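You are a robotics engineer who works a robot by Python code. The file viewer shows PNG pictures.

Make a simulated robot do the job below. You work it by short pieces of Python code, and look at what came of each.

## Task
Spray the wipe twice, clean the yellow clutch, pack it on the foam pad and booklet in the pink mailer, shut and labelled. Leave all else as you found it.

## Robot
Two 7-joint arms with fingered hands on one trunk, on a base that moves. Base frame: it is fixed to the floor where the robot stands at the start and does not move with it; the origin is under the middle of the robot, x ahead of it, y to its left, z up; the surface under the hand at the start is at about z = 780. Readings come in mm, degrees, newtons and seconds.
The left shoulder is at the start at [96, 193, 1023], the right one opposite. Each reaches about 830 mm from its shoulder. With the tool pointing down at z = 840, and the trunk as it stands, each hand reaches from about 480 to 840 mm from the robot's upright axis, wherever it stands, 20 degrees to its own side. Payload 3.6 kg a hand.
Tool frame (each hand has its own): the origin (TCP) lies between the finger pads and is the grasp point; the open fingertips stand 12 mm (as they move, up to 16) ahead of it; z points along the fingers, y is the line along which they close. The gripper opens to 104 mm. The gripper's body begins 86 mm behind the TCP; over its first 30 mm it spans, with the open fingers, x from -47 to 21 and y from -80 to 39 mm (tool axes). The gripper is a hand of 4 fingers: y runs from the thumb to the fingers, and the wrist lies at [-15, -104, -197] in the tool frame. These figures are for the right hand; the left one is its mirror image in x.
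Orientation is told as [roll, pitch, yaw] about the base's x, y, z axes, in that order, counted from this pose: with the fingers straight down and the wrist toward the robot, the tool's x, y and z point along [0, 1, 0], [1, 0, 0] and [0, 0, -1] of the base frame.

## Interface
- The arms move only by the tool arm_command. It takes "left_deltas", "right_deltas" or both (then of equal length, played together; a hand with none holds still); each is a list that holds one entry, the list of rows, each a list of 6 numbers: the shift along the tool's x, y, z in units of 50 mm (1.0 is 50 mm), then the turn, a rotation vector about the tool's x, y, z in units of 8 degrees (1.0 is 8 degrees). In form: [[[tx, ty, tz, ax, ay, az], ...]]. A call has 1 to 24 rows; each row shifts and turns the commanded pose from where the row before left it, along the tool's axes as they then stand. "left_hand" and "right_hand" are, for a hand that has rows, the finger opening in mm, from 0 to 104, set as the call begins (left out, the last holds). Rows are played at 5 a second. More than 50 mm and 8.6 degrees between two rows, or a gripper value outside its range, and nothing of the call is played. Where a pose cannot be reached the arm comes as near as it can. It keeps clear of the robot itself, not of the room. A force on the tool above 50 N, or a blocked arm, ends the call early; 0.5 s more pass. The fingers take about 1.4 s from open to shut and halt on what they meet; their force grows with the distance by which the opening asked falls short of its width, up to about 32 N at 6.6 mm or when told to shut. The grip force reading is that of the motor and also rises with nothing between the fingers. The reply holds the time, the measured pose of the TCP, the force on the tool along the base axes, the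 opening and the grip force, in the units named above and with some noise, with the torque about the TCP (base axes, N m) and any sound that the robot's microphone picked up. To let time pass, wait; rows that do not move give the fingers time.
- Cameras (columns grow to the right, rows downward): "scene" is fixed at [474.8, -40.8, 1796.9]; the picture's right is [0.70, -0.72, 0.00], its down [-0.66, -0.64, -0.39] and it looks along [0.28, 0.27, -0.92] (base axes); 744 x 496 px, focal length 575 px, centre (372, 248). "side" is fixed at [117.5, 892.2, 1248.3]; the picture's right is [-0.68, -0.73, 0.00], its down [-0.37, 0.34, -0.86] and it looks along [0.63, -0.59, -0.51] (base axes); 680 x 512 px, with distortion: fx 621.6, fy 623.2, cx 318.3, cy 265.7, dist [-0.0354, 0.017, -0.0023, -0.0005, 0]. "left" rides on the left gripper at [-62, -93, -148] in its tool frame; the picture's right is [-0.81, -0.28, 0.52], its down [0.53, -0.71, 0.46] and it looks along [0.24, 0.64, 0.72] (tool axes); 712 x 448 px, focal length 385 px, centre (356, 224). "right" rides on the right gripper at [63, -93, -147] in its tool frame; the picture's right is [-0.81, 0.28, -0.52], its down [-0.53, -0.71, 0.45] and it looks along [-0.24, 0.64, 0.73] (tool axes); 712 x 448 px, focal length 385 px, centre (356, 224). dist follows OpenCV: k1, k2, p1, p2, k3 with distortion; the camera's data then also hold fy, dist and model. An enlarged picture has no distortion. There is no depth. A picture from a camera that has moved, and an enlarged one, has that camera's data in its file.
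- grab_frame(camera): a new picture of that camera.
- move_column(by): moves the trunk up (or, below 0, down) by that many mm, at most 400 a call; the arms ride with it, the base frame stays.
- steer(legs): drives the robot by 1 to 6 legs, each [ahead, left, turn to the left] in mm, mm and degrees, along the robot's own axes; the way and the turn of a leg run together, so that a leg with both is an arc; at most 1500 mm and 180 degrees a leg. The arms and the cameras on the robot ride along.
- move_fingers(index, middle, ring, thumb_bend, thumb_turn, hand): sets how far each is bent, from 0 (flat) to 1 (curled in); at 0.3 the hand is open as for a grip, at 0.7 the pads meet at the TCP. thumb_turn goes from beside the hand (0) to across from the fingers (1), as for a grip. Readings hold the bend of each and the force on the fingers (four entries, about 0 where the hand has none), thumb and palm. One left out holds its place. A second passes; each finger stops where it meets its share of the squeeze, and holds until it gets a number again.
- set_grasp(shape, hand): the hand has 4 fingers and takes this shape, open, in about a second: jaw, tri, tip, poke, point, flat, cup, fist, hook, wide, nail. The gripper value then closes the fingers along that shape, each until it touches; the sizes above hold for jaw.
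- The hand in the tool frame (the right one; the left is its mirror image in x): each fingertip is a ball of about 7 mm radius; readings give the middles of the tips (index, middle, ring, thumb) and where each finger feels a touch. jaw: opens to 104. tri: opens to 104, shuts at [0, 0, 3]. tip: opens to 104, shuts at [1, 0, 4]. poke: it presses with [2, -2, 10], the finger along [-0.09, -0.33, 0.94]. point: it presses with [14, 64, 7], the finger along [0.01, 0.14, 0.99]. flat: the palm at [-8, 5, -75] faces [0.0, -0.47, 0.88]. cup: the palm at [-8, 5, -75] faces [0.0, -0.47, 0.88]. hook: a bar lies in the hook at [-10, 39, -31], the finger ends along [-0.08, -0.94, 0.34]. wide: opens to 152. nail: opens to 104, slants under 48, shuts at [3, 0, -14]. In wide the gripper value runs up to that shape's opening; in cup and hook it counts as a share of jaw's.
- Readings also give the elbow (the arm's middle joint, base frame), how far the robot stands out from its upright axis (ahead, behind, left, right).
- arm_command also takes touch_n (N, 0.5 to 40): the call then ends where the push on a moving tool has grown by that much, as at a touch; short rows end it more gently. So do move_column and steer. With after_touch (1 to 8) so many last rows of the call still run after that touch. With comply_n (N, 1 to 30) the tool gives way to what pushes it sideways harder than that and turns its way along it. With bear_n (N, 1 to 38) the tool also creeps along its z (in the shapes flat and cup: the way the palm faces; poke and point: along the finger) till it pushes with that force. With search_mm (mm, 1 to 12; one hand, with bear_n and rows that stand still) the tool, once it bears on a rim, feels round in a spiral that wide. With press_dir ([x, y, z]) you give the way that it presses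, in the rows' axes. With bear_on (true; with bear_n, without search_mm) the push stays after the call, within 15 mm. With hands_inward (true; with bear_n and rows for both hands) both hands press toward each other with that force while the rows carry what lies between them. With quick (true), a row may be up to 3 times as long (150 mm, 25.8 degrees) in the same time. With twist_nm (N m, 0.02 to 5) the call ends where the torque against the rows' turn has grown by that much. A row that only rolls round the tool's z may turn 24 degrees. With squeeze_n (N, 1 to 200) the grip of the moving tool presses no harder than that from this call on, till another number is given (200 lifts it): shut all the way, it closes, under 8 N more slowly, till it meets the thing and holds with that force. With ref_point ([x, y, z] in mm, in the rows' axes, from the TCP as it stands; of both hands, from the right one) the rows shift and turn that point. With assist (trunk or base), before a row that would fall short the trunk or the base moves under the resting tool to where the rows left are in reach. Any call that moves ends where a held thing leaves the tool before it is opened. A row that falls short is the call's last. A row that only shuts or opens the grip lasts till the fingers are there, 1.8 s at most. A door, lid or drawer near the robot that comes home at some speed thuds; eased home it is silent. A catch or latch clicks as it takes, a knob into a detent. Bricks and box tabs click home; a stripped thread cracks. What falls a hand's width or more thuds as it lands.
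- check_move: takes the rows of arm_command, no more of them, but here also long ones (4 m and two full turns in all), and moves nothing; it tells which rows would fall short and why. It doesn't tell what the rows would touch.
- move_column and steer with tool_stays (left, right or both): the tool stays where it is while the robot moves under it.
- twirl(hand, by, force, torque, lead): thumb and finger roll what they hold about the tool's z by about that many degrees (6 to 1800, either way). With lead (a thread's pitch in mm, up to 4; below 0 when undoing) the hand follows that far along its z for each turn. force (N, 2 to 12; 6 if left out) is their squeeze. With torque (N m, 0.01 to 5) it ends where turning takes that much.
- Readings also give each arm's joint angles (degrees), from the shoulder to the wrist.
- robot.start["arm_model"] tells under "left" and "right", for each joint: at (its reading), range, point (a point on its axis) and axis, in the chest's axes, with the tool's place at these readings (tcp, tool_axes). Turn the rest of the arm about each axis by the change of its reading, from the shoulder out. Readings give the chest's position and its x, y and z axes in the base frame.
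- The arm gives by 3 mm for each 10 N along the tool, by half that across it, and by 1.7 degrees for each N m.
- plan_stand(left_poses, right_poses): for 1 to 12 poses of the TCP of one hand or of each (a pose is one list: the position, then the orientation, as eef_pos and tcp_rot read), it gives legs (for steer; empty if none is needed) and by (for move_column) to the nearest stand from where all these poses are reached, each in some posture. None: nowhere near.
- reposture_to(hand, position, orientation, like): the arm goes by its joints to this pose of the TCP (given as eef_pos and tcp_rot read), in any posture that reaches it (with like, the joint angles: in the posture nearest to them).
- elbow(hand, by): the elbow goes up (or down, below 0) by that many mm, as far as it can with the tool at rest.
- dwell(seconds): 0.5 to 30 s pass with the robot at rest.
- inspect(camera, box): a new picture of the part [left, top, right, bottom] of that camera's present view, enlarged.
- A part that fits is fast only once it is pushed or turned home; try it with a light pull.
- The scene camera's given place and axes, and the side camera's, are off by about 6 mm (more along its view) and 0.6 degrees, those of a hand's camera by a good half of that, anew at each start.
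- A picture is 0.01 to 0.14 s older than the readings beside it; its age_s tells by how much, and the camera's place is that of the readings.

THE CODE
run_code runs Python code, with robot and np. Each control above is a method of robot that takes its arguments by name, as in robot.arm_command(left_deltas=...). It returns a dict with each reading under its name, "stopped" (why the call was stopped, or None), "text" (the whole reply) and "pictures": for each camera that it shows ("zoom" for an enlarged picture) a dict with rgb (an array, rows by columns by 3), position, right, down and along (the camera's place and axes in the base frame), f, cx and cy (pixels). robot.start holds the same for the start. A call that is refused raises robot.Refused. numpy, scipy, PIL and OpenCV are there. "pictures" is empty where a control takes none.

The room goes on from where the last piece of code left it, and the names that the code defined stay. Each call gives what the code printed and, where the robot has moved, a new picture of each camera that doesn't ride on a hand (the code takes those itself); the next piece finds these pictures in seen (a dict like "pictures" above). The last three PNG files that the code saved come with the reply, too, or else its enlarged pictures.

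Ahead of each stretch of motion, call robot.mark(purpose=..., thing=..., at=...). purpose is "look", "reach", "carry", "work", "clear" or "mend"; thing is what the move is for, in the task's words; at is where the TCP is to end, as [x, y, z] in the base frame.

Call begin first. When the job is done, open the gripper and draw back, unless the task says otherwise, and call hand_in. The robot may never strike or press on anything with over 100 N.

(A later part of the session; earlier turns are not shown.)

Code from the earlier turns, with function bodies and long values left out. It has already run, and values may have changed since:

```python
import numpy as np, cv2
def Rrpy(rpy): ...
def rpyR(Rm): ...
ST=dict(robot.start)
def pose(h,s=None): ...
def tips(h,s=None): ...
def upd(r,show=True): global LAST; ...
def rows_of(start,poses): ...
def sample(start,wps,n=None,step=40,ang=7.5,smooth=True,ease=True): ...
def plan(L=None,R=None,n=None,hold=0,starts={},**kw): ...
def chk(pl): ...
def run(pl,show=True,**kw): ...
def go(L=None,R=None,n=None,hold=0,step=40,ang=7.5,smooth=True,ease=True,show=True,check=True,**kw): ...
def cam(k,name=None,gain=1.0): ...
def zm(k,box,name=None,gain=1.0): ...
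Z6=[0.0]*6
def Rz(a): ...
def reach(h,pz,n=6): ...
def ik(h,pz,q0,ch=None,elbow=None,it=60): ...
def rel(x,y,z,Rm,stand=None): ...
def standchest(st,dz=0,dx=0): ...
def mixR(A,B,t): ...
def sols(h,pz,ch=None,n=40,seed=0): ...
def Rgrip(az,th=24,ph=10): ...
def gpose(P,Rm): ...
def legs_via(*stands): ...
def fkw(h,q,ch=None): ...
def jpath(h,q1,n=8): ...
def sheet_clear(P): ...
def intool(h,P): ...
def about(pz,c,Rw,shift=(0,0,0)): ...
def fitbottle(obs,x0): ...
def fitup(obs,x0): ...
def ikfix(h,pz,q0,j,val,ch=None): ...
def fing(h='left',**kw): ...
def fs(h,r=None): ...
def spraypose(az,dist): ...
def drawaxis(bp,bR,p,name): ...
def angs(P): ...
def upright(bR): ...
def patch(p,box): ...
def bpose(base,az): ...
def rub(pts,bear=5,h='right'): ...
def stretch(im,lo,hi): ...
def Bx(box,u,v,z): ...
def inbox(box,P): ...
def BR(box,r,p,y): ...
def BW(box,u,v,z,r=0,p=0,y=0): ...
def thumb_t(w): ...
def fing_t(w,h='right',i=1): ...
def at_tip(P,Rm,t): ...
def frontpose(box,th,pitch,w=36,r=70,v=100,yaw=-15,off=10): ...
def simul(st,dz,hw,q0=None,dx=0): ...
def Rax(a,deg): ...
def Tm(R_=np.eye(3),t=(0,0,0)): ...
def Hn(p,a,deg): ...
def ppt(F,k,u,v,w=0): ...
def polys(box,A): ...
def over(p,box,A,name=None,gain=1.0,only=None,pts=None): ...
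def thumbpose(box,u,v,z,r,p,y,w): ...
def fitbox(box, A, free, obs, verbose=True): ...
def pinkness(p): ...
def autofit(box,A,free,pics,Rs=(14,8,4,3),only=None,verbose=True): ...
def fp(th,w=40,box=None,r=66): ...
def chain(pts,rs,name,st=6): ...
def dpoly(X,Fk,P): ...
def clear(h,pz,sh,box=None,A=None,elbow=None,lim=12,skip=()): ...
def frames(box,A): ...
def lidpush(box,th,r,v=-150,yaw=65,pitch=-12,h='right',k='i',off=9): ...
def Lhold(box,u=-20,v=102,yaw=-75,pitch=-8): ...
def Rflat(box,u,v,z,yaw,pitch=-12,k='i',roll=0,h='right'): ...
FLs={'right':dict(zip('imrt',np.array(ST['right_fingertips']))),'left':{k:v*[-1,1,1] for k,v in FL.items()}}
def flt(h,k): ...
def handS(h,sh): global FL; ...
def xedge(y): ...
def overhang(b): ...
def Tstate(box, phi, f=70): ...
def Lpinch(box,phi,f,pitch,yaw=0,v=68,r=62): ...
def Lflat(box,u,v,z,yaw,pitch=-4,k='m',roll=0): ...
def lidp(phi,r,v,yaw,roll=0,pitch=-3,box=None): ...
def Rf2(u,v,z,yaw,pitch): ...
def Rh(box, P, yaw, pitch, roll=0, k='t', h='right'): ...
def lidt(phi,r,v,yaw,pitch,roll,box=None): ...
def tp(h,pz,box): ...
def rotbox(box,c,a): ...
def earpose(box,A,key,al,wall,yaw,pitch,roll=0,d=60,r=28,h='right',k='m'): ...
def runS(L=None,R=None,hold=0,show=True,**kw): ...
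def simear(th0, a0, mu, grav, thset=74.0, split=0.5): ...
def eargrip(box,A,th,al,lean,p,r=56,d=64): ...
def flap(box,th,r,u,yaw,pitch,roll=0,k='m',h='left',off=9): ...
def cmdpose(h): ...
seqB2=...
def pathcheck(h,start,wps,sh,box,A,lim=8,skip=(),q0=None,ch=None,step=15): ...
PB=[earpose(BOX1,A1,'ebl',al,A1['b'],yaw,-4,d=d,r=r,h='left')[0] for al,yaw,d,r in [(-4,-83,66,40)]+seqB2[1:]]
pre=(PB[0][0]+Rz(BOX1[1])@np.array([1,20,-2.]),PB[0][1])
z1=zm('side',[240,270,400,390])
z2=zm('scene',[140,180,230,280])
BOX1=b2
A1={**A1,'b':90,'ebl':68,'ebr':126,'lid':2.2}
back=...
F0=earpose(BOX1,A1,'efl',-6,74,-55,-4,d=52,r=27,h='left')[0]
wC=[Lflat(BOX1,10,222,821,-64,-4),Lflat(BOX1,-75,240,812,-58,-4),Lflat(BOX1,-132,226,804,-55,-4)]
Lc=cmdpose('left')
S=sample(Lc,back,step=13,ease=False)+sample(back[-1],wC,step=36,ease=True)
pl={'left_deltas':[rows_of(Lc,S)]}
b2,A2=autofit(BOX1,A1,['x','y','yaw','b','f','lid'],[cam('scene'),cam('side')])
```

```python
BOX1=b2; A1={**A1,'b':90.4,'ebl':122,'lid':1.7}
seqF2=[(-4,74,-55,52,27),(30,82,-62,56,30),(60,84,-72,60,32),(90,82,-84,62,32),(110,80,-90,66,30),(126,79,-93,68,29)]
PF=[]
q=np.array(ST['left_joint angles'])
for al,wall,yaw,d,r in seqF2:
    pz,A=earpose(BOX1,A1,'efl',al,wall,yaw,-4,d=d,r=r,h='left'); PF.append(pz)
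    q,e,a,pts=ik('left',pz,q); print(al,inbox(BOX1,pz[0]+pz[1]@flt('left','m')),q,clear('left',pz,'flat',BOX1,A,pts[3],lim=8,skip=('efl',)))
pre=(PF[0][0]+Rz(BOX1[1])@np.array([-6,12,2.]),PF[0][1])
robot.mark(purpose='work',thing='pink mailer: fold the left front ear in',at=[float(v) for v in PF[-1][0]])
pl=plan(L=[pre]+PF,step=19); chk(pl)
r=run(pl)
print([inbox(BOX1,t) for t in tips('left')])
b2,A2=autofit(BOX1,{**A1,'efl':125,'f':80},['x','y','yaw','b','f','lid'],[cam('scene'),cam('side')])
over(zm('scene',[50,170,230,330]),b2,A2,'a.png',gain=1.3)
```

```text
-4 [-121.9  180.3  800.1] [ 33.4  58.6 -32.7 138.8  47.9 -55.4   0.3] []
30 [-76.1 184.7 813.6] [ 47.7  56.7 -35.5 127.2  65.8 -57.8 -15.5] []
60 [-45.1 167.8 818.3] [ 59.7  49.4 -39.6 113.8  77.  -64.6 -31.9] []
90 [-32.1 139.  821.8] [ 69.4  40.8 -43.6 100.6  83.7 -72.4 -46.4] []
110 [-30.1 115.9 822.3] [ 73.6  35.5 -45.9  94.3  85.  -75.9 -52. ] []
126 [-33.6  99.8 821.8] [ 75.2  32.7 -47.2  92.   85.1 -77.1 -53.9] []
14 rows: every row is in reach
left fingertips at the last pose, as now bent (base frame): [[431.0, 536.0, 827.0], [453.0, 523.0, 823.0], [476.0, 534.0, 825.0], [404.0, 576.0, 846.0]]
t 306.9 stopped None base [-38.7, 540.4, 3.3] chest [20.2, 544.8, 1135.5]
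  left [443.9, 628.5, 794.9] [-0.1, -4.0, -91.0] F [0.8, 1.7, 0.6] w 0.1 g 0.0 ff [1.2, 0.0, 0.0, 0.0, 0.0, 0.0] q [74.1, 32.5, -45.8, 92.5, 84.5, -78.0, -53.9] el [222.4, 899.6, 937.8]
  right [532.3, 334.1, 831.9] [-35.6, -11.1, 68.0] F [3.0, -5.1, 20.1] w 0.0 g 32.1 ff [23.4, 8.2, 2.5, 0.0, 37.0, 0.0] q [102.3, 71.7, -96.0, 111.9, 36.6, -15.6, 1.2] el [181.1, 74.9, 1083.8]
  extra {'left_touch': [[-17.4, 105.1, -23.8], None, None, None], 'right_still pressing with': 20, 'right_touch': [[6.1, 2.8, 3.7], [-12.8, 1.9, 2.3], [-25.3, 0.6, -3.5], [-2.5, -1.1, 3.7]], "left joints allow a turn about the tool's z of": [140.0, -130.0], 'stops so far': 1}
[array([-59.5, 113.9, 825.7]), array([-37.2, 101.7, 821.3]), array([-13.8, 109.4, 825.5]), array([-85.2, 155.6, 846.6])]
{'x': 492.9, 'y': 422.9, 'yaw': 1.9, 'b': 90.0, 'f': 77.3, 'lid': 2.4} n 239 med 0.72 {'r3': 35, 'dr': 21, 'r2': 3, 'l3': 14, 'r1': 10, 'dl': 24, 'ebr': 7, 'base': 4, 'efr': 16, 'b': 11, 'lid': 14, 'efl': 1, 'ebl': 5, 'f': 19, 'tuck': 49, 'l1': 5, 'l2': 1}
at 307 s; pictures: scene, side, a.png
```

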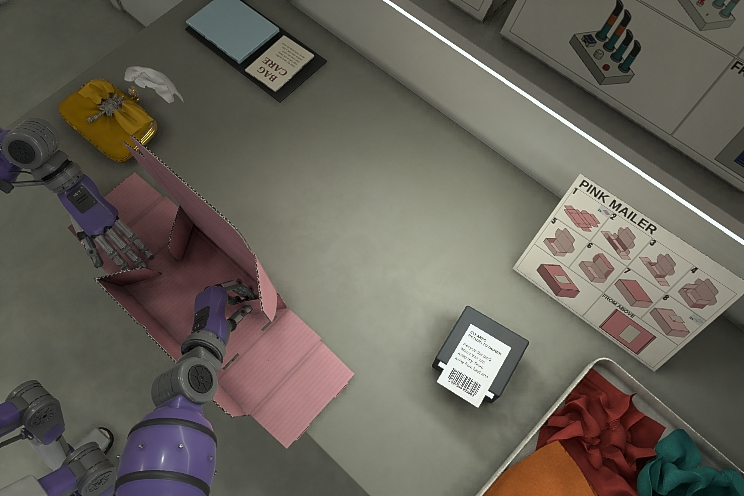

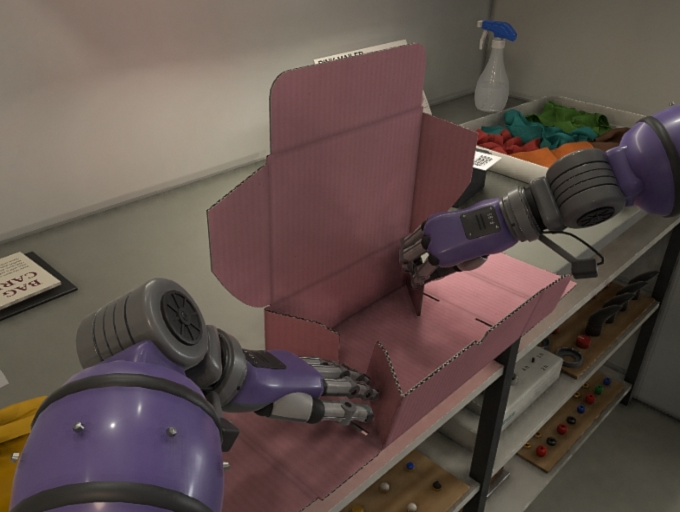

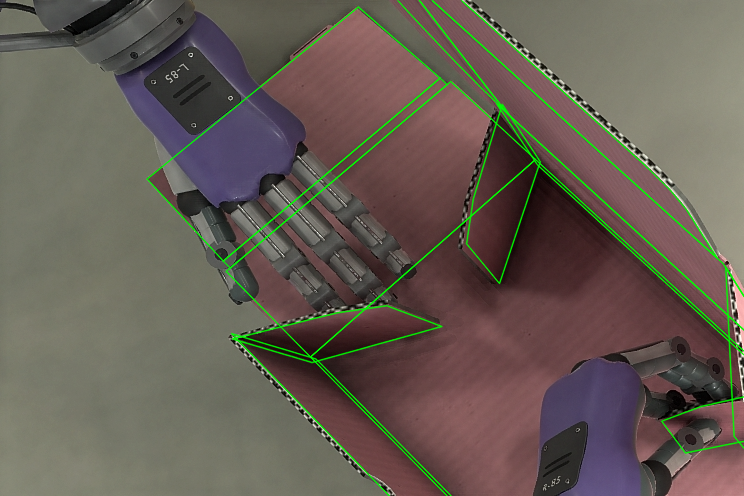

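```python
BOX1=b2; A1={**A1,'efl':66,'f':75,'ebl':117}
def flapP(l1,c,s,off=9):
    a=np.radians([l1,l1+c/2,l1+c]); P=np.array([133,781.5])+83*np.array([np.cos(a[0]),np.sin(a[0])])+7*np.array([np.cos(a[1]),np.sin(a[1])])+s*np.array([np.cos(a[2]),np.sin(a[2])])+off*np.array([np.sin(a[2]),-np.cos(a[2])])
    return P
_handS0=handS
def handS(h,sh):
    if isinstance(sh,str) and sh=='L':
        X,N=_handS0(h,'flat'); Y,M=_handS0(h,2.0)
        return np.r_[X[N!='t'],Y[M=='t']],np.r_[N[N!='t'],M[M=='t']]
    return _handS0(h,sh)
def flapseq(h,box,seq,k='m'):
    s=1 if h=='left' else -1; out=[]
    for l1,c,sd,u,yaw,pit in seq:
        v,z=flapP(l1,c,sd); out.append((Rh(box,(u,s*v,z),yaw,pit,0,k,h),{h[0]+'1':l1,h[0]+'2':c/2,h[0]+'3':c/2}))
    return out
seqL=[(-4.5,0,65,-68,-50,-15),(6,5,64,-66,-52,-15),(18,15,60,-58,-58,-14),(35,20,57,-42,-66,-13),(55,18,55,-22,-76,-12),(72,17,55,-5,-84,-11),(87,17,55,4,-88,-10),(90,38,55,6,-90,-8),(90,60,60,6,-90,-5),(90,80,74,6,-90,-2)]
FS=flapseq('left',BOX1,seqL)
fin=at_tip(Bx(BOX1,-5,142,832),Rz(BOX1[1]-90)@Rrpy([0,0,0]),np.array([0,-9,3.]))
FS.append((fin,{'l1':90,'l2':50,'l3':50}))
backF=[earpose(BOX1,A1,'efl',al,w,yaw,-4,d=d,r=r,h='left')[0] for al,w,yaw,d,r in [(105,78,-89,66,30),(82,77,-83,66,31),(58,76,-76,72,30)]]
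wD=[Lflat(BOX1,-72,235,818,-66,-7),Lflat(BOX1,-108,300,795,-54,-12),Lflat(BOX1,-100,322,762,-50,-15)]
q=pathcheck('left',backF[-1],wD,'flat',BOX1,A1,q0=ik('left',backF[-1],ST['left_joint angles'])[0])
for pz,a in FS:
    q,e,an,pts=ik('left',pz,q); A={**A1,**a,'efl':max(66,a['l1']),'ebl':90}
    print(a['l1'],a['l2']*2,inbox(BOX1,pz[0]+pz[1]@flt('left','m')),q,round(e),clear('left',pz,'L',BOX1,A,pts[3],lim=8))
```

```text
left end q [  7.7  76.8 -19.6 116.6 110.9 -14.7 -64.2]
-4.5 0.0 [-68.  286.8 760.4] [ 29.8  71.7 -37.8 115.7  85.6 -17.2 -38. ] 0 ['l3:i 2', 'l3:m -8', 'l3:r -1']
6 5.0 [-66.  287.  794.6] [ 31.5  75.9 -35.6 118.9  91.2 -19.9 -39.4] 0 ['l3:i -0', 'l3:m -5', 'l3:r 3']
18 15.0 [-58.  273.5 835.3] [ 39.   75.5 -33.  119.5  97.2 -31.8 -42.3] 0 ['l3:i -4', 'l3:m -0']
35 20.0 [-42.  246.  875.6] [ 52.1  67.5 -32.4 116.   98.3 -49.7 -42.7] 0 ['l3:i -1', 'l3:m -0']
55 18.0 [-22.  208.4 905.7] [ 67.4  55.3 -35.9 106.8  98.7 -66.4 -45.8] 0 ['l3:i 4', 'l3:m 0']
72 17.0 [ -5.  169.8 922.2] [ 78.1  44.9 -40.1  97.1  98.1 -75.9 -49.3] 0 ['l3:m -0']
87 17.0 [  4.  132.1 926.9] [ 83.5  37.7 -43.5  91.7  96.2 -78.9 -49.8] 0 ['l3:m 0']
90 38.0 [  6. 104. 920.] [ 86.2  33.2 -46.4  89.1  93.5 -79.8 -48.9] 0 ['l3:m -0']
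90 60.0 [  6.   82.  908.4] [ 87.8  30.3 -49.3  89.   89.9 -79.7 -45.6] 0 ['l3:m -0']
90 80.0 [  6.   57.2 891.6] [ 89.1  26.6 -52.5  87.9  85.9 -79.3 -42.6] 0 ['l3:i 7', 'l3:m -0', 'l3:r 6']
90 100 [  6.2  26.7 854.3] [ 88.   22.  -56.1  84.6  81.3 -76.5 -42. ] 0 ['efl:t 7', 'ebl:t 7', 'l1:t -0', 'l3:i 2', 'l3:m 3', 'l3:r 1']
at 307 s; pictures: none, as the robot has not moved
```

```python
wD=[Lflat(BOX1,-72,235,818,-66,-7),Lflat(BOX1,-108,302,794,-55,-12),Lflat(BOX1,-96,316,752,-51,-15)]
S=sample(pose('left'),backF,step=15,ease=False)+sample(backF[-1],wD,step=34)
robot.mark(purpose='reach',thing='pink mailer: left side flap',at=[float(v) for v in wD[-1][0]])
r=runS(L=S)
fing('left',thumb_bend=0.7,thumb_turn=1.0)
print([inbox(BOX1,t) for t in tips('left')])
b2,A2=autofit(BOX1,A1,['x','y','yaw','b','f','lid','efl','l1'],[cam('scene'),cam('side')])
over(zm('scene',[30,150,230,330]),b2,A2,'a.png',gain=1.3); over(cam('left'),b2,A2,'l.png',gain=1.3)
```

```text
t 310.6 stopped None base [-38.7, 540.4, 3.3] chest [20.2, 544.7, 1135.7]
  left [314.9, 803.0, 707.1] [-0.1, -14.9, -49.1] F [-0.3, 0.4, 0.7] w 0.1 g 0.0 ff [0.0, 0.0, 0.1, 0.0, 0.0, 0.0] q [11.9, 73.0, -21.4, 114.1, 106.6, -18.8, -62.2] el [1.3, 1031.8, 1021.8]
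  right [532.2, 334.2, 831.7] [-35.6, -11.1, 68.0] F [1.7, -5.8, 20.8] w 0.0 g 31.7 ff [23.3, 8.3, 2.6, 0.0, 36.9, 0.0] q [102.3, 71.6, -96.0, 111.8, 36.6, -15.5, 1.3] el [181.1, 74.9, 1083.8]
  extra {'right_still pressing with': 20, 'right_touch': [[6.0, 3.0, 4.5], [-12.2, 1.5, 1.8], [-26.0, 0.7, -3.4], [-1.8, -1.0, 3.7]], "left joints allow a turn about the tool's z of": [230.0, 0.0], 'stops so far': 1}
t 312.4 tips [[-12.5, 97.6, -26.0], [10.0, 106.0, -20.0], [33.2, 98.0, -23.9], [-66.8, -4.6, -17.4]] bend [0.0, 0.0, 0.0, 0.78, 0.31] ff [0.0, 0.0, 0.0, 0.0, 0.0, 0.0] touch None F [0.0, -0.17, -0.02] {}
[array([-119.6,  309.8,  757.4]), array([-96.1, 316.4, 753.8]), array([-83.5, 337.8, 755.4]), array([-222.6,  350.8,  722.9])]
{'x': 492.7, 'y': 423.4, 'yaw': 2.0, 'b': 90.4, 'f': 75.1, 'lid': 1.8, 'efl': 61.2, 'l1': 1.1} n 267 med 0.72 {'r3': 36, 'dr': 21, 'r2': 2, 'l3': 31, 'r1': 9, 'dl': 25, 'ebr': 7, 'base': 4, 'efr': 16, 'b': 13, 'lid': 15, 'efl': 3, 'ebl': 6, 'f': 20, 'tuck': 48, 'l1': 8, 'l2': 3}
at 312 s; pictures: scene, side, a.png, l.png
```

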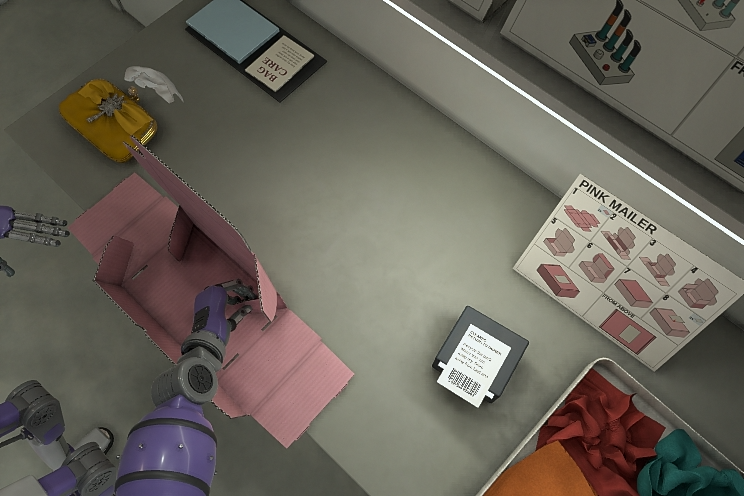

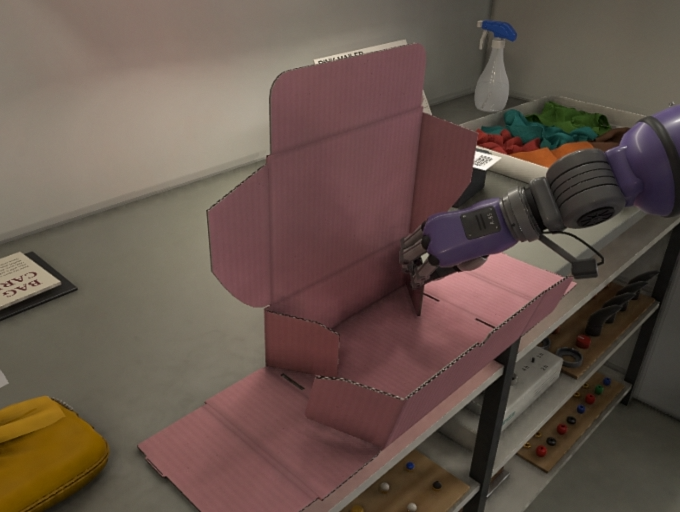

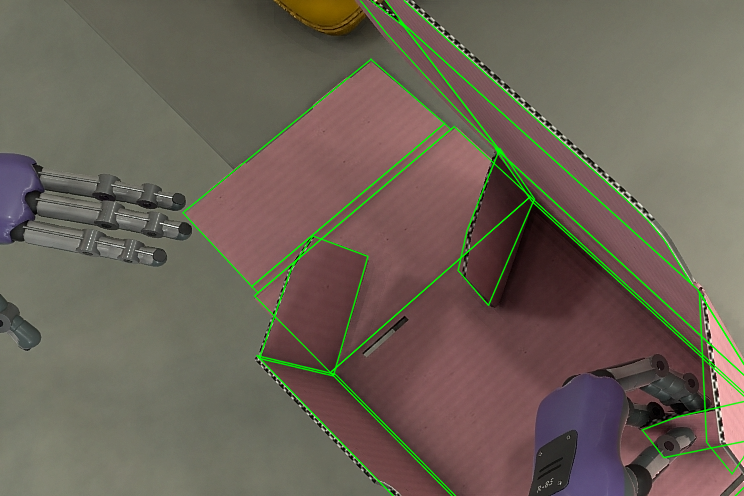

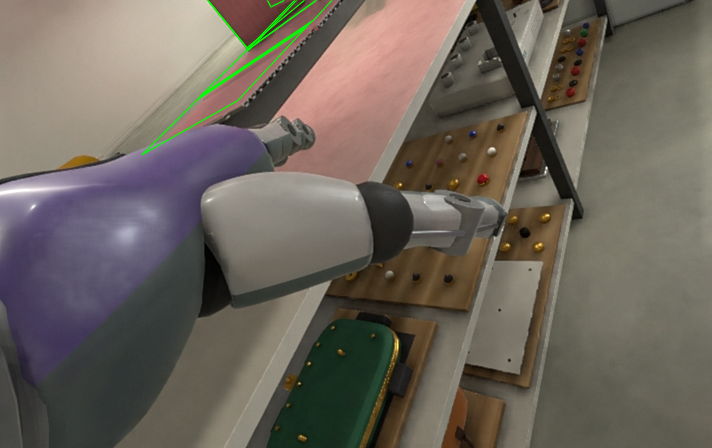

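```python
print(LAST['text'][:900])
g=robot.grab_frame(camera='left'); print(g['text'][:1200])
print(robot.check_move(left_deltas=[[Z6]])['text']); print([t for t in tips('left')])
```

```text
time: 312.4
left_eef_pos: [314.9, 802.9, 707.2]
left_tcp_rot: [-0.1, -14.9, -49.1]
left_wrist_force: [-0.4, 0.4, -0.3]
left_mean force: [0.0, -0.17, -0.02]
left_moment: [0.01, 0.01, -0.01]
left_gripper_width: 100.0
left_grasp_force: 0.1
left_shape: fingers
left_bend: [0.0, 0.0, 0.0, 0.78, 0.31]
left_finger forces: [0.0, 0.0, 0.0, 0.0, 0.0, 0.0]
left_fingertips: [[-12.5, 97.6, -26.0], [10.0, 106.0, -20.0], [33.2, 98.0, -23.9], [-66.8, -4.6, -17.4]]
left_joint angles: [11.9, 73.0, -21.4, 114.1, 106.5, -18.9, -62.2]
left_elbow: [2.0, 1033.4, 1021.4]
right_eef_pos: [532.2, 334.3, 831.7]
right_tcp_rot: [-35.6, -11.1, 68.0]
right_wrist_force: [3.3, -5.5, 19.2]
right_mean force: [2.53, -6.03, 20.1]
right_still pressing with: 20
right_moment: [-0.07, 0.03, -0.15]
right_gripper_width: 0.0
right_grasp_force: 31.7
right_shape: jaw
right_bend: [0.69, 0.71, 0.71, 0.72, 1.0]
right_finger forces: [23.3
taken
every row is in reach
left fingertips at the last pose, as now bent (base frame): [[363.0, 729.0, 756.0], [386.0, 736.0, 753.0], [397.0, 758.0, 755.0], [258.0, 767.0, 722.0]]
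[array([362.9, 728.5, 757.4]), array([386.2, 735.9, 753.8]), array([398. , 757.7, 755.4]), array([258.6, 765.9, 722.9])]
at 312 s; pictures: scene, side
```

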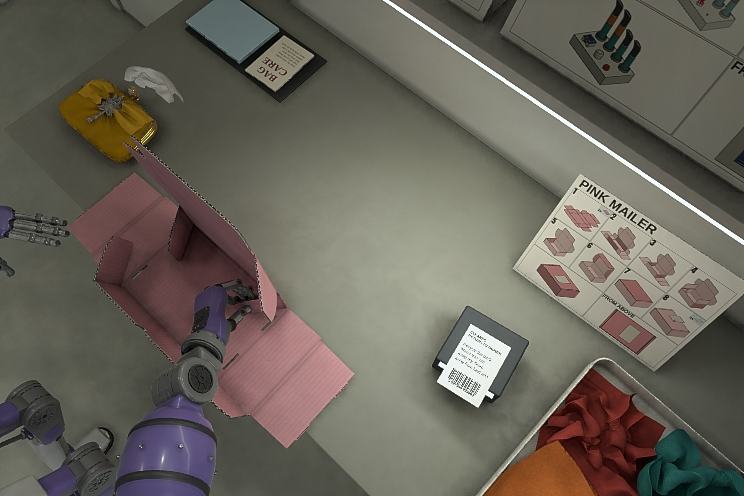

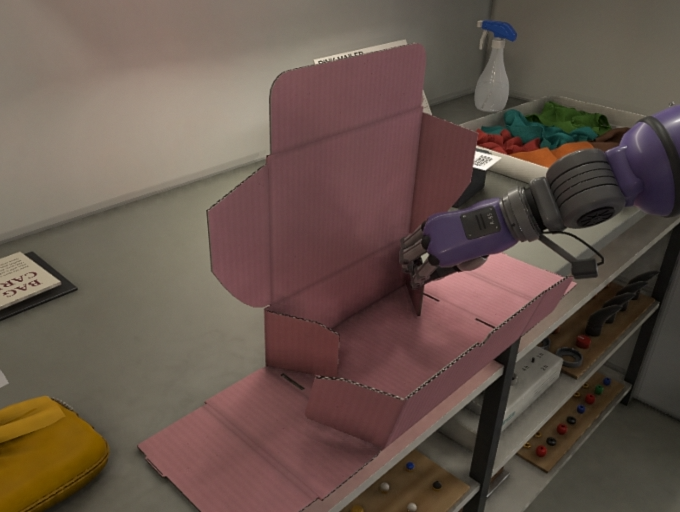

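```python
r=fing('left',thumb_bend=0.7,thumb_turn=1.0)
print(r['text'][:200], r['stopped'])
```

```text
t 313.3 tips [[-12.5, 97.6, -26.0], [10.0, 106.0, -20.0], [33.2, 98.0, -23.9], [-66.7, -9.2, -17.0]] bend [0.0, 0.0, 0.0, 0.75, 0.3] ff [0.0, 0.0, 0.0, 0.0, 0.0, 0.1] touch None F [-0.31, 0.03, -0.05] {}
time: 313.3
left_eef_pos: [314.6, 801.8, 705.8]
left_tcp_rot: [-0.1, -14.9, -49.1]
left_wrist_force: [0.3, -0.1, -1.0]
left_mean force: [-0.31, 0.03, -0.05]
left_moment: [-0.02, 0.05, -0.01]
left_grip None
at 313 s; pictures: scene, side
```

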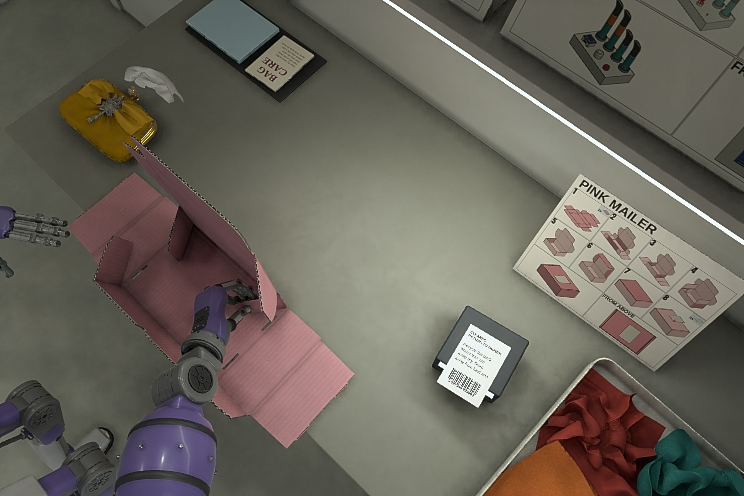

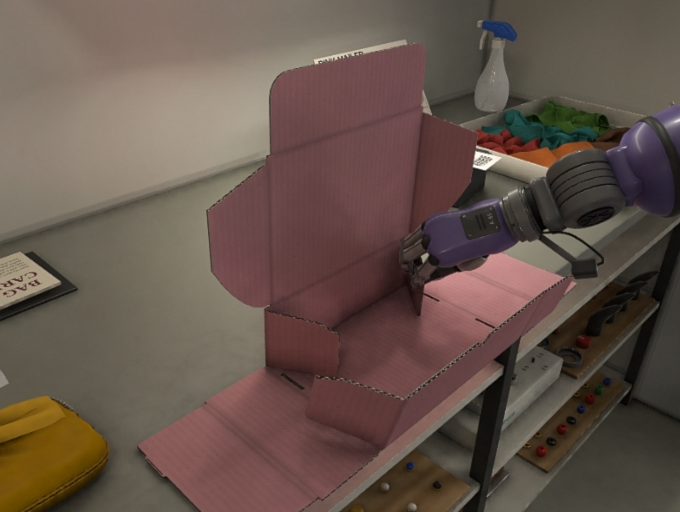

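```python
r=upd(robot.set_grasp(shape='wide',hand='left'),False); fs('left',r)
fing('left',thumb_bend=0.7)
print([inbox(BOX1,t) for t in tips('left')])
cam('left','l.png',gain=1.3); zm('scene',[0,170,150,300],'a.png',gain=1.3)
```

```text
t 314.2 tips [[-6.2, 81.8, -15.0], [10.4, 84.4, -12.7], [28.1, 83.8, -17.7], [-1.9, -82.3, -11.0]] bend [0.14, 0.15, 0.12, 0.0, 0.99] ff [0.0, 0.0, 0.0, 0.0, 0.1, 0.0] touch None F None {}
t 315.5 tips [[-6.2, 81.8, -15.0], [11.6, 82.9, -12.8], [28.1, 83.8, -17.7], [8.0, -16.3, 4.8]] bend [0.14, 0.16, 0.13, 0.84, 1.0] ff [0.0, 0.0, 0.1, 0.0, 0.1, 0.1] touch None F [0.2, 0.06, -0.1] {}
[array([-122.6,  322.4,  741.2]), array([-107.8,  332.3,  739.3]), array([-95.2, 343. , 744.3]), array([-168.2,  401. ,  697. ])]
at 316 s; pictures: scene, side, l.png, a.png
```

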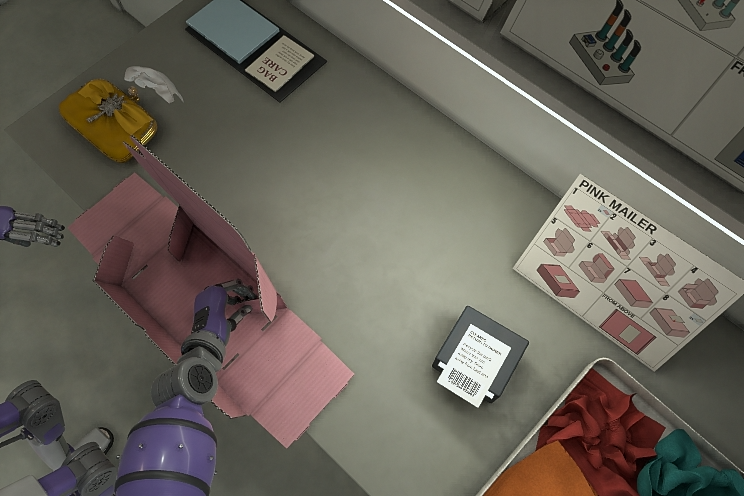

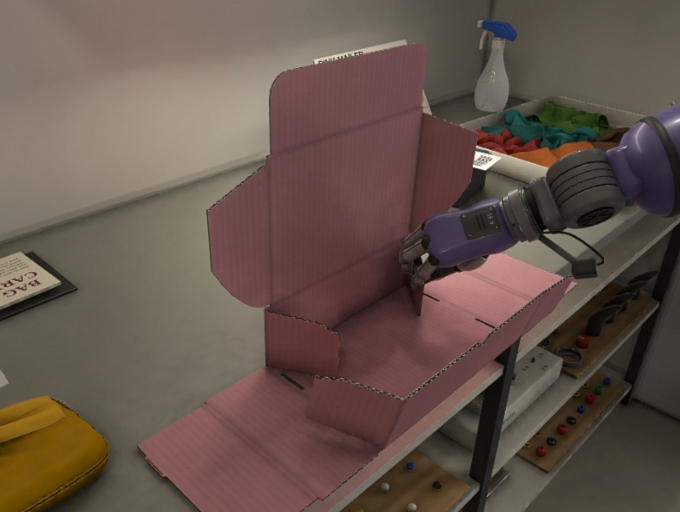

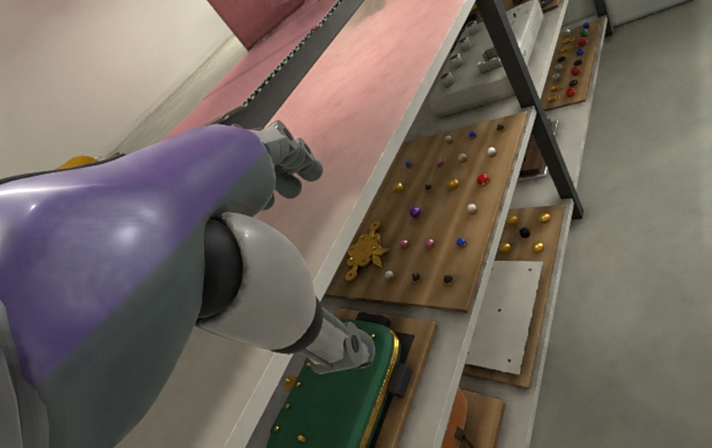

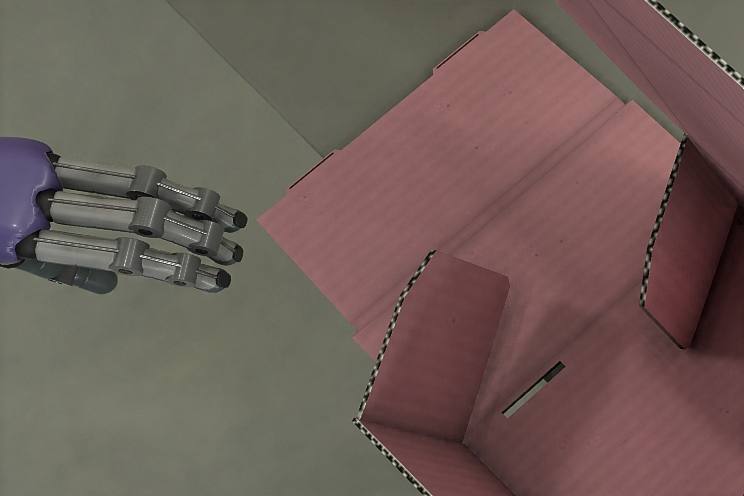

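```python
FLAT_L={k:v.copy() for k,v in FLs['left'].items()}
FLs['left']=dict(zip('imrt',[np.array(t,float) for t in ST['left_fingertips']]))
def handS(h,sh):
    if isinstance(sh,str) and sh=='L':
        X,N=_handS0(h,'flat'); Y,M=_handS0(h,16.0)
        return np.r_[X[N!='t'],Y[M=='t']],np.r_[N[N!='t'],M[M=='t']]
    return _handS0(h,sh)
BOX1=b2; A1={**A1,'efl':61,'f':75}
seqL=[(-8.5,0,66,-68,-50,-24),(4,4,64,-66,-52,-25),(17,14,60,-58,-58,-24),(35,20,57,-42,-66,-22),(55,18,55,-22,-76,-20),(70,17,55,-5,-83,-18),(87,17,55,4,-88,-16),(90,38,55,6,-90,-14),(90,60,58,6,-90,-11),(90,80,66,6,-90,-7)]
FS=flapseq('left',BOX1,seqL)
fin=at_tip(Bx(BOX1,3,141.5,830),Rz(BOX1[1]-90)@Rrpy([0,-1,0]),flt('left','t'))
FS.append((fin,{'l1':90,'l2':52,'l3':52}))
q=np.array(ST['left_joint angles'])
for pz,a in FS:
    q,e,an,pts=ik('left',pz,q); A={**A1,**a,'efl':max(61,a['l1']),'ebl':90}
    print(a['l1'],a['l2']*2,[inbox(BOX1,pz[0]+pz[1]@flt('left',k)) for k in 'mt'],q,round(e),clear('left',pz,'L',BOX1,A,pts[3],lim=10))
print('table edge u',inbox(BOX1,[xedge(710),710,780]))
chk(plan(L=[f[0] for f in FS[:6]],step=20))
```

```text
-8.5 0.0 [array([-68. , 286. , 749.5]), array([-124.4,  347.6,  693.1])] [ 20.7  59.2 -25.  109.7 103.4 -20.7 -64.8] 0 ['l3:i -3', 'l3:m -8', 'l3:r -8']
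4 4.0 [array([-66. , 287.4, 788. ]), array([-119.6,  350.2,  730.1])] [ 20.6  63.5 -21.9 113.6 106.4 -22.7 -63.1] 0 ['l3:i -5', 'l3:m -7', 'l3:r -5']
17 14.0 [array([-58. , 274.8, 831.8]), array([-105.3,  343.7,  775.4])] [ 29.6  66.7 -23.3 115.6 106.5 -30.7 -57.7] 0 ['l3:i -5', 'l3:m -1', 'l3:r 1']
35 20.0 [array([-42. , 246. , 875.6]), array([-80. , 322.5, 822.1])] [ 46.8  63.1 -28.5 113.9 103.6 -44.9 -50.7] 0 ['l3:i -5', 'l3:m -0', 'l3:r 3']
55 18.0 [array([-22. , 208.4, 905.7]), array([-46.6, 292.1, 855.3])] [ 63.7  53.  -34.  105.8 102.6 -61.1 -50.3] 0 ['l3:i -3', 'l3:m 0', 'l3:r 3']
70 17.0 [array([ -5. , 174.6, 920.8]), array([-19.4, 262.5, 873.4])] [ 74.6  44.3 -38.7  97.5 101.5 -70.3 -51.5] 0 ['l3:i -1', 'l3:m 0', 'l3:r 2']
87 17.0 [array([  4. , 132.1, 926.9]), array([ -2.8, 222.4, 882.6])] [ 81.7  36.4 -43.   91.5  99.1 -74.5 -51.3] 0 ['l3:i 1', 'l3:m -0', 'l3:r 2']
90 38.0 [array([  6., 104., 920.]), array([  2.4, 195.9, 878.9])] [ 84.4  32.  -46.   88.9  96.4 -75.3 -50.4] 0 ['l3:i 2', 'l3:m -0', 'l3:r 3']
90 60.0 [array([  6. ,  83.8, 907.4]), array([  2.4, 177.8, 871.2])] [ 85.8  29.4 -48.9  88.6  92.7 -74.9 -47.4] 0 ['l3:i 2', 'l3:m -0', 'l3:r 4']
90 80.0 [array([  6. ,  65.1, 890.2]), array([  2.4, 161.4, 860.6])] [ 87.5  26.5 -52.3  87.7  88.5 -75.1 -44.3] 0 ['l3:i 2', 'l3:m 0', 'l3:r 5']
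90 104 [array([  6.6,  42.6, 849.3]), array([  3. , 141.5, 830. ])] [ 88.6  21.9 -57.4  84.4  82.3 -74.7 -41.8] 0 ['efl:t 7', 'ebl:t 6', 'l1:t -1', 'l2:t 8', 'l3:i -3', 'l3:m -4', 'l3:r 0']
table edge u [-35.8 288.  780. ]
17 rows: every row is in reach
left fingertips at the last pose, as now bent (base frame): [[463.0, 598.0, 924.0], [480.0, 599.0, 922.0], [497.0, 602.0, 926.0], [464.0, 686.0, 874.0]]
at 316 s; pictures: scene, side
```

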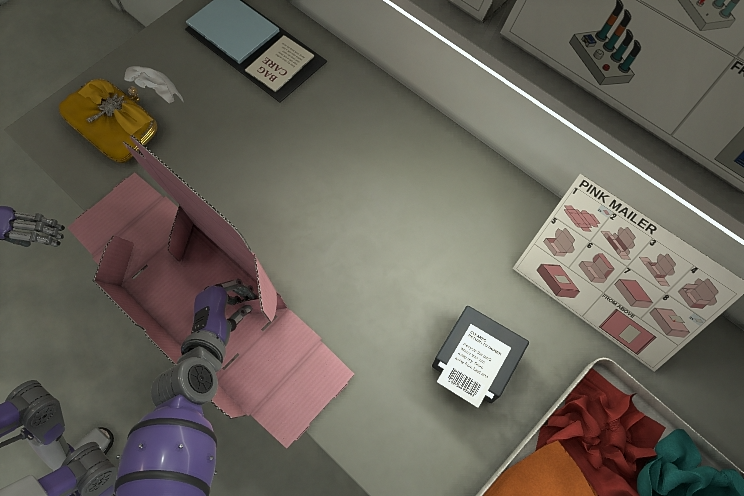

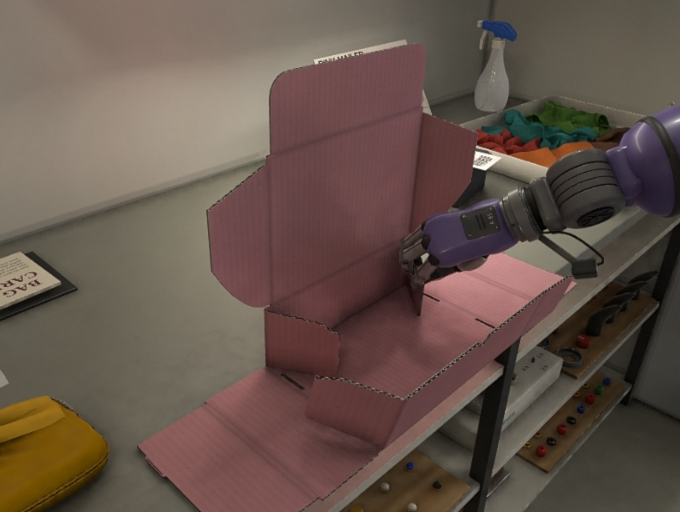

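```python
seq1=seqL[:4]+[(52,18,55,-25,-75,-20)]
W1=[f[0] for f in flapseq('left',BOX1,seq1)]
robot.mark(purpose='work',thing='pink mailer: raise the left side flap',at=[float(v) for v in W1[-1][0]])
r=go(L=W1,step=20)
print([inbox(BOX1,t) for t in tips('left')])
b2,A2=autofit(BOX1,{**A1,'l1':52,'l2':9,'l3':9},['x','y','yaw','b','f','lid','l1','l3'],[cam('scene'),cam('side')])
over(zm('scene',[30,150,230,330]),b2,A2,'a.png',gain=1.3); over(cam('right'),b2,A2,'r.png',gain=1.4)
```

```text
t 318.7 stopped None base [-38.7, 540.4, 3.3] chest [20.2, 544.8, 1135.9]
  left [427.4, 704.3, 862.7] [0.3, -20.1, -73.2] F [0.7, 1.1, -0.5] w 88.6 g 0.9 ff [0.0, 0.9, 0.1, 0.1, 0.0, 0.1] q [61.3, 54.1, -32.3, 107.0, 102.5, -60.2, -50.7] el [132.9, 987.3, 967.6]
  right [533.3, 334.5, 831.8] [-35.6, -11.0, 68.0] F [2.4, -6.0, 19.7] w 0.0 g 32.3 ff [23.2, 8.3, 2.6, 0.1, 36.8, 0.1] q [102.2, 71.6, -95.9, 111.8, 36.5, -15.6, 1.3] el [181.1, 74.9, 1083.8]
  extra {'left_touch': [None, [9.0, 92.3, -30.0], None, None], 'right_still pressing with': 20, 'right_touch': [[5.9, 3.8, 4.0], [-13.5, 1.6, 1.9], [-25.7, 0.8, -2.7], [-2.1, -0.8, 3.8]], "left joints allow a turn about the tool's z of": [150.0, -180.0], 'stops so far': 1}
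[array([-43.1, 212.1, 904.9]), array([-27.4, 215.5, 903.2]), array([ -9.7, 220. , 908.3]), array([-50.7, 300.4, 852.1])]
{'x': 492.6, 'y': 422.9, 'yaw': 1.9, 'b': 89.5, 'f': 67.3, 'lid': 3.0, 'l1': 53.1, 'l3': 7.7} n 250 med 0.82 {'r3': 35, 'dr': 21, 'r2': 2, 'l3': 27, 'r1': 12, 'dl': 18, 'ebr': 6, 'base': 6, 'efr': 17, 'b': 8, 'lid': 14, 'efl': 6, 'ebl': 2, 'f': 20, 'tuck': 48, 'l1': 5, 'l2': 3}
at 319 s; pictures: scene, side, a.png, r.png
```

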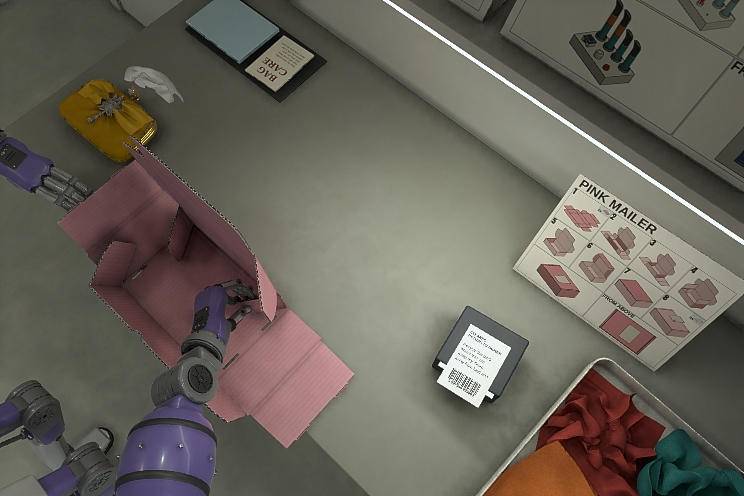

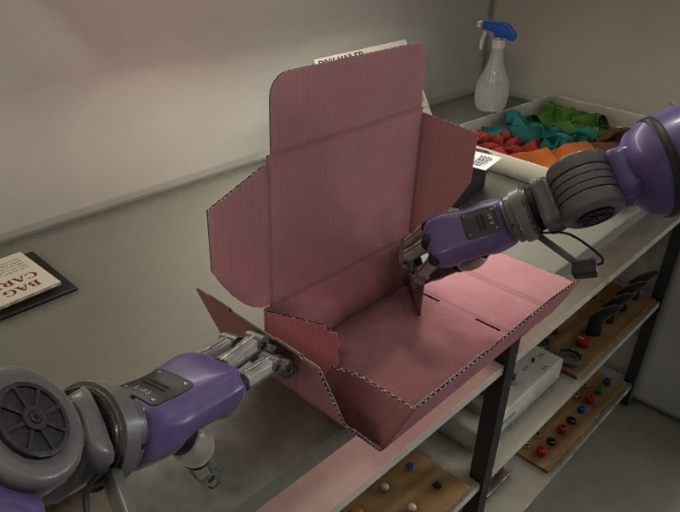

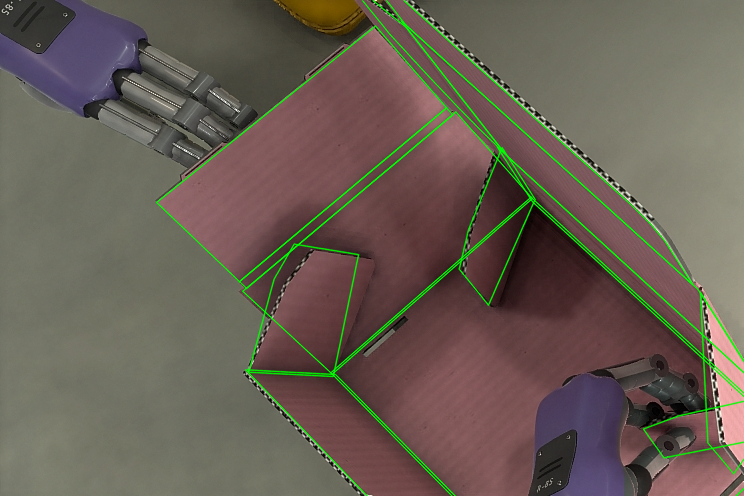

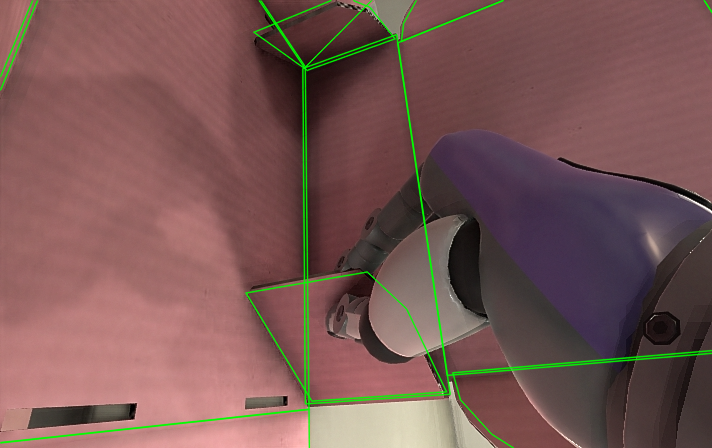

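```python
BOX1=b2
Rc=cmdpose('right'); Rm_=pose('right'); hinge=Bx(BOX1,89,0,781.5); vax=Rz(BOX1[1])@np.array([0,1,0.])
Rt=about((Rm_[0]+[0,0,3],Rm_[1]),hinge,Rax(vax,4.0)); print(Rc[0],Rt[0])
SR=sample(Rc,[Rt],n=2,ease=False)
W2=[f[0] for f in flapseq('left',BOX1,[(70,17,55,-7,-83,-18),(87,17,55,4,-88,-16)])]
SL=[pose('left')]+sample(pose('left'),W2,step=16)
rl=rows_of(pose('left'),SL); rr=rows_of(Rc,SR); rr+= [Z6]*(len(rl)-len(rr))
pl={'left_deltas':[rl],'right_deltas':[rr]}; chk(pl); r=run(pl)
print([inbox(BOX1,t) for t in tips('left')])
b2,A2=autofit(BOX1,{**A1,'l1':87,'l2':9,'l3':8,'b':86,'f':67,'efl':88,'ebl':88},['x','y','yaw','b','f','lid','l1','l3'],[cam('scene'),cam('side')])
over(zm('scene',[50,150,250,330]),b2,A2,'a.png',gain=1.3); over(cam('right'),b2,A2,'r.png',gain=1.4); cam('left','l.png',gain=1.3)
```

```text
[534.2 335.2 827.2] [537.1 334.6 838.2]
8 rows: every row is in reach
left fingertips at the last pose, as now bent (base frame): [[475.0, 556.0, 928.0], [492.0, 557.0, 926.0], [509.0, 557.0, 930.0], [483.0, 648.0, 881.0]]
right fingertips at the last pose, as now bent (base frame): [[533.0, 343.0, 826.0], [546.0, 334.0, 838.0], [554.0, 329.0, 848.0], [532.0, 330.0, 830.0]]
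t 320.8 stopped None base [-38.7, 540.4, 3.3] chest [20.2, 545.1, 1136.0]
  left [475.8, 633.8, 890.4] [-0.5, -16.7, -85.7] F [-1.8, 12.8, -0.5] w 88.5 g 5.8 ff [0.0, 11.4, 1.0, 0.1, 0.0, 0.0] q [80.7, 35.9, -41.4, 90.5, 99.1, -75.6, -52.0] el [234.0, 917.2, 970.4]
  right [539.4, 330.7, 842.5] [-32.0, -9.2, 66.4] F [5.9, -14.5, 20.0] w 0.0 g 32.2 ff [26.2, 5.4, 0.3, 0.0, 35.5, 0.0] q [112.5, 70.6, -103.9, 110.2, 52.2, -17.6, -8.0] el [193.6, 73.3, 1098.9]
  extra {'left_touch': [None, [10.0, 88.6, -27.0], [23.8, 89.2, -19.4], None], 'right_touch': [[6.9, 4.0, 4.2], [-10.5, -1.5, 2.2], [-25.8, -5.5, -2.5], [-1.4, -2.0, 2.5]], "left joints allow a turn about the tool's z of": [130.0, -200.0], "right joints allow a turn about the tool's z of": [0.0, 0.0], 'stops so far': 1}
[array([-11.5, 136.4, 927.7]), array([  3.6, 141.7, 921.7]), array([ 21.1, 137.5, 929.2]), array([ -1.2, 227. , 880.4])]
{'x': 483.8, 'y': 420.0, 'yaw': 4.4, 'b': 73.7, 'f': 71.1, 'lid': 20.1, 'l1': 310.6, 'l3': 26.2} n 124 med 1.15 {'r3': 35, 'dr': 12, 'r2': 3, 'l3': 3, 'r1': 6, 'dl': 4, 'ebr': 3, 'base': 7, 'efr': 4, 'b': 3, 'lid': 11, 'efl': 2, 'f': 23, 'tuck': 8}
at 321 s; pictures: scene, side, a.png, r.png, l.png
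```

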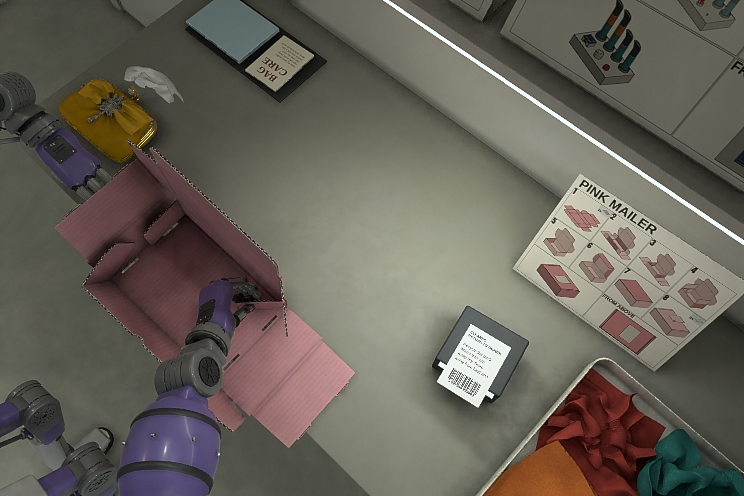

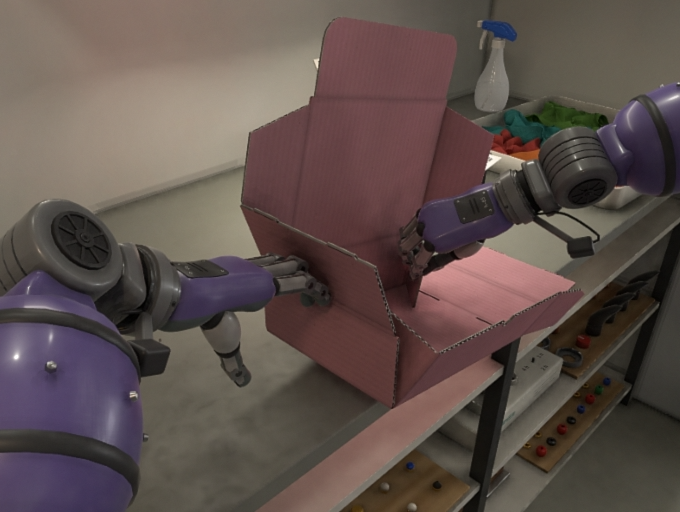

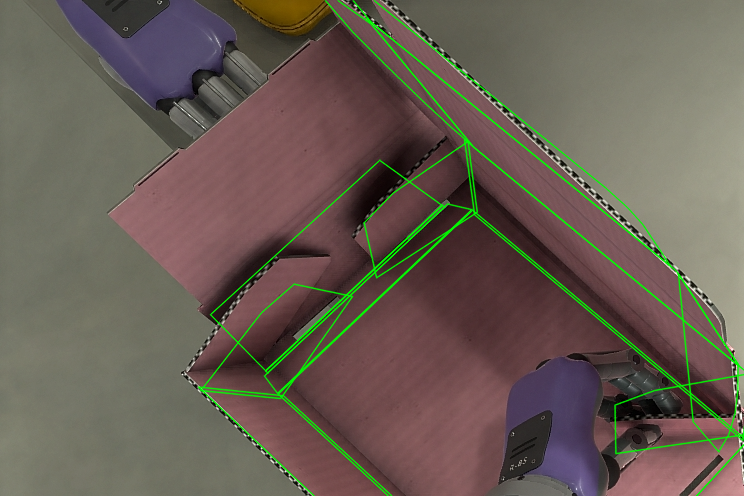

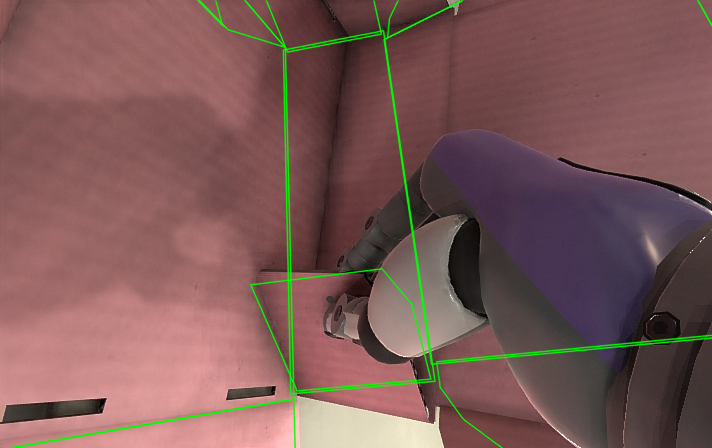

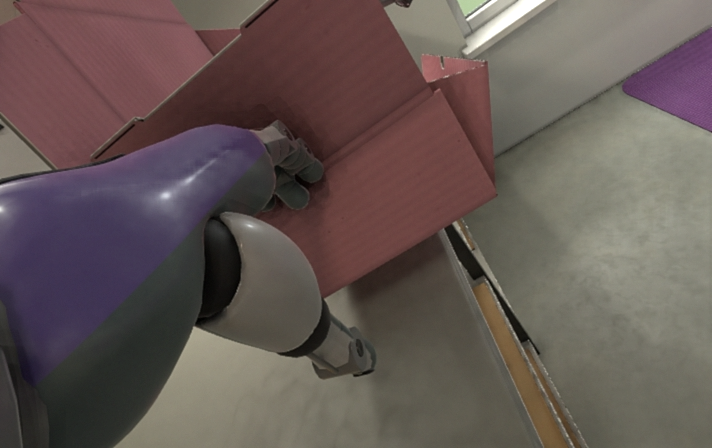

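```python
ps=cam('scene'); pd=cam('side')
A0={**A1,'l1':66,'l2':4,'l3':4,'b':89,'f':66,'efl':70,'ebl':70,'roll':10,'dz':23,'lid':3,'ebr':125}
b2,A2=autofit((BOX1[0]+[0,-4],BOX1[1]),A0,['x','y','yaw','roll','pitch','dz','b','f','lid','l1','l3','r1'],[ps,pd],Rs=(22,14,8,4,3))
over(pd,b2,A2,'d.png',gain=1.3)
zm('side',[215,160,335,250],'a.png',gain=1.6); zm('scene',[105,125,195,215],'b.png',gain=1.6)
```

```text
{'x': 495.1, 'y': 420.3, 'yaw': 2.1, 'roll': 11.5, 'pitch': 2.9, 'dz': 23.0, 'b': 91.0, 'f': 66.2, 'lid': -2.5, 'l1': 79.2, 'l3': -34.8, 'r1': -7.1} n 223 med 0.67 {'r3': 22, 'dr': 19, 'r2': 2, 'l3': 20, 'r1': 10, 'dl': 18, 'ebr': 7, 'base': 13, 'efr': 9, 'b': 7, 'lid': 13, 'efl': 2, 'ebl': 3, 'f': 17, 'tuck': 50, 'l1': 10, 'l2': 1}
at 321 s; pictures: d.png, a.png, b.png
```

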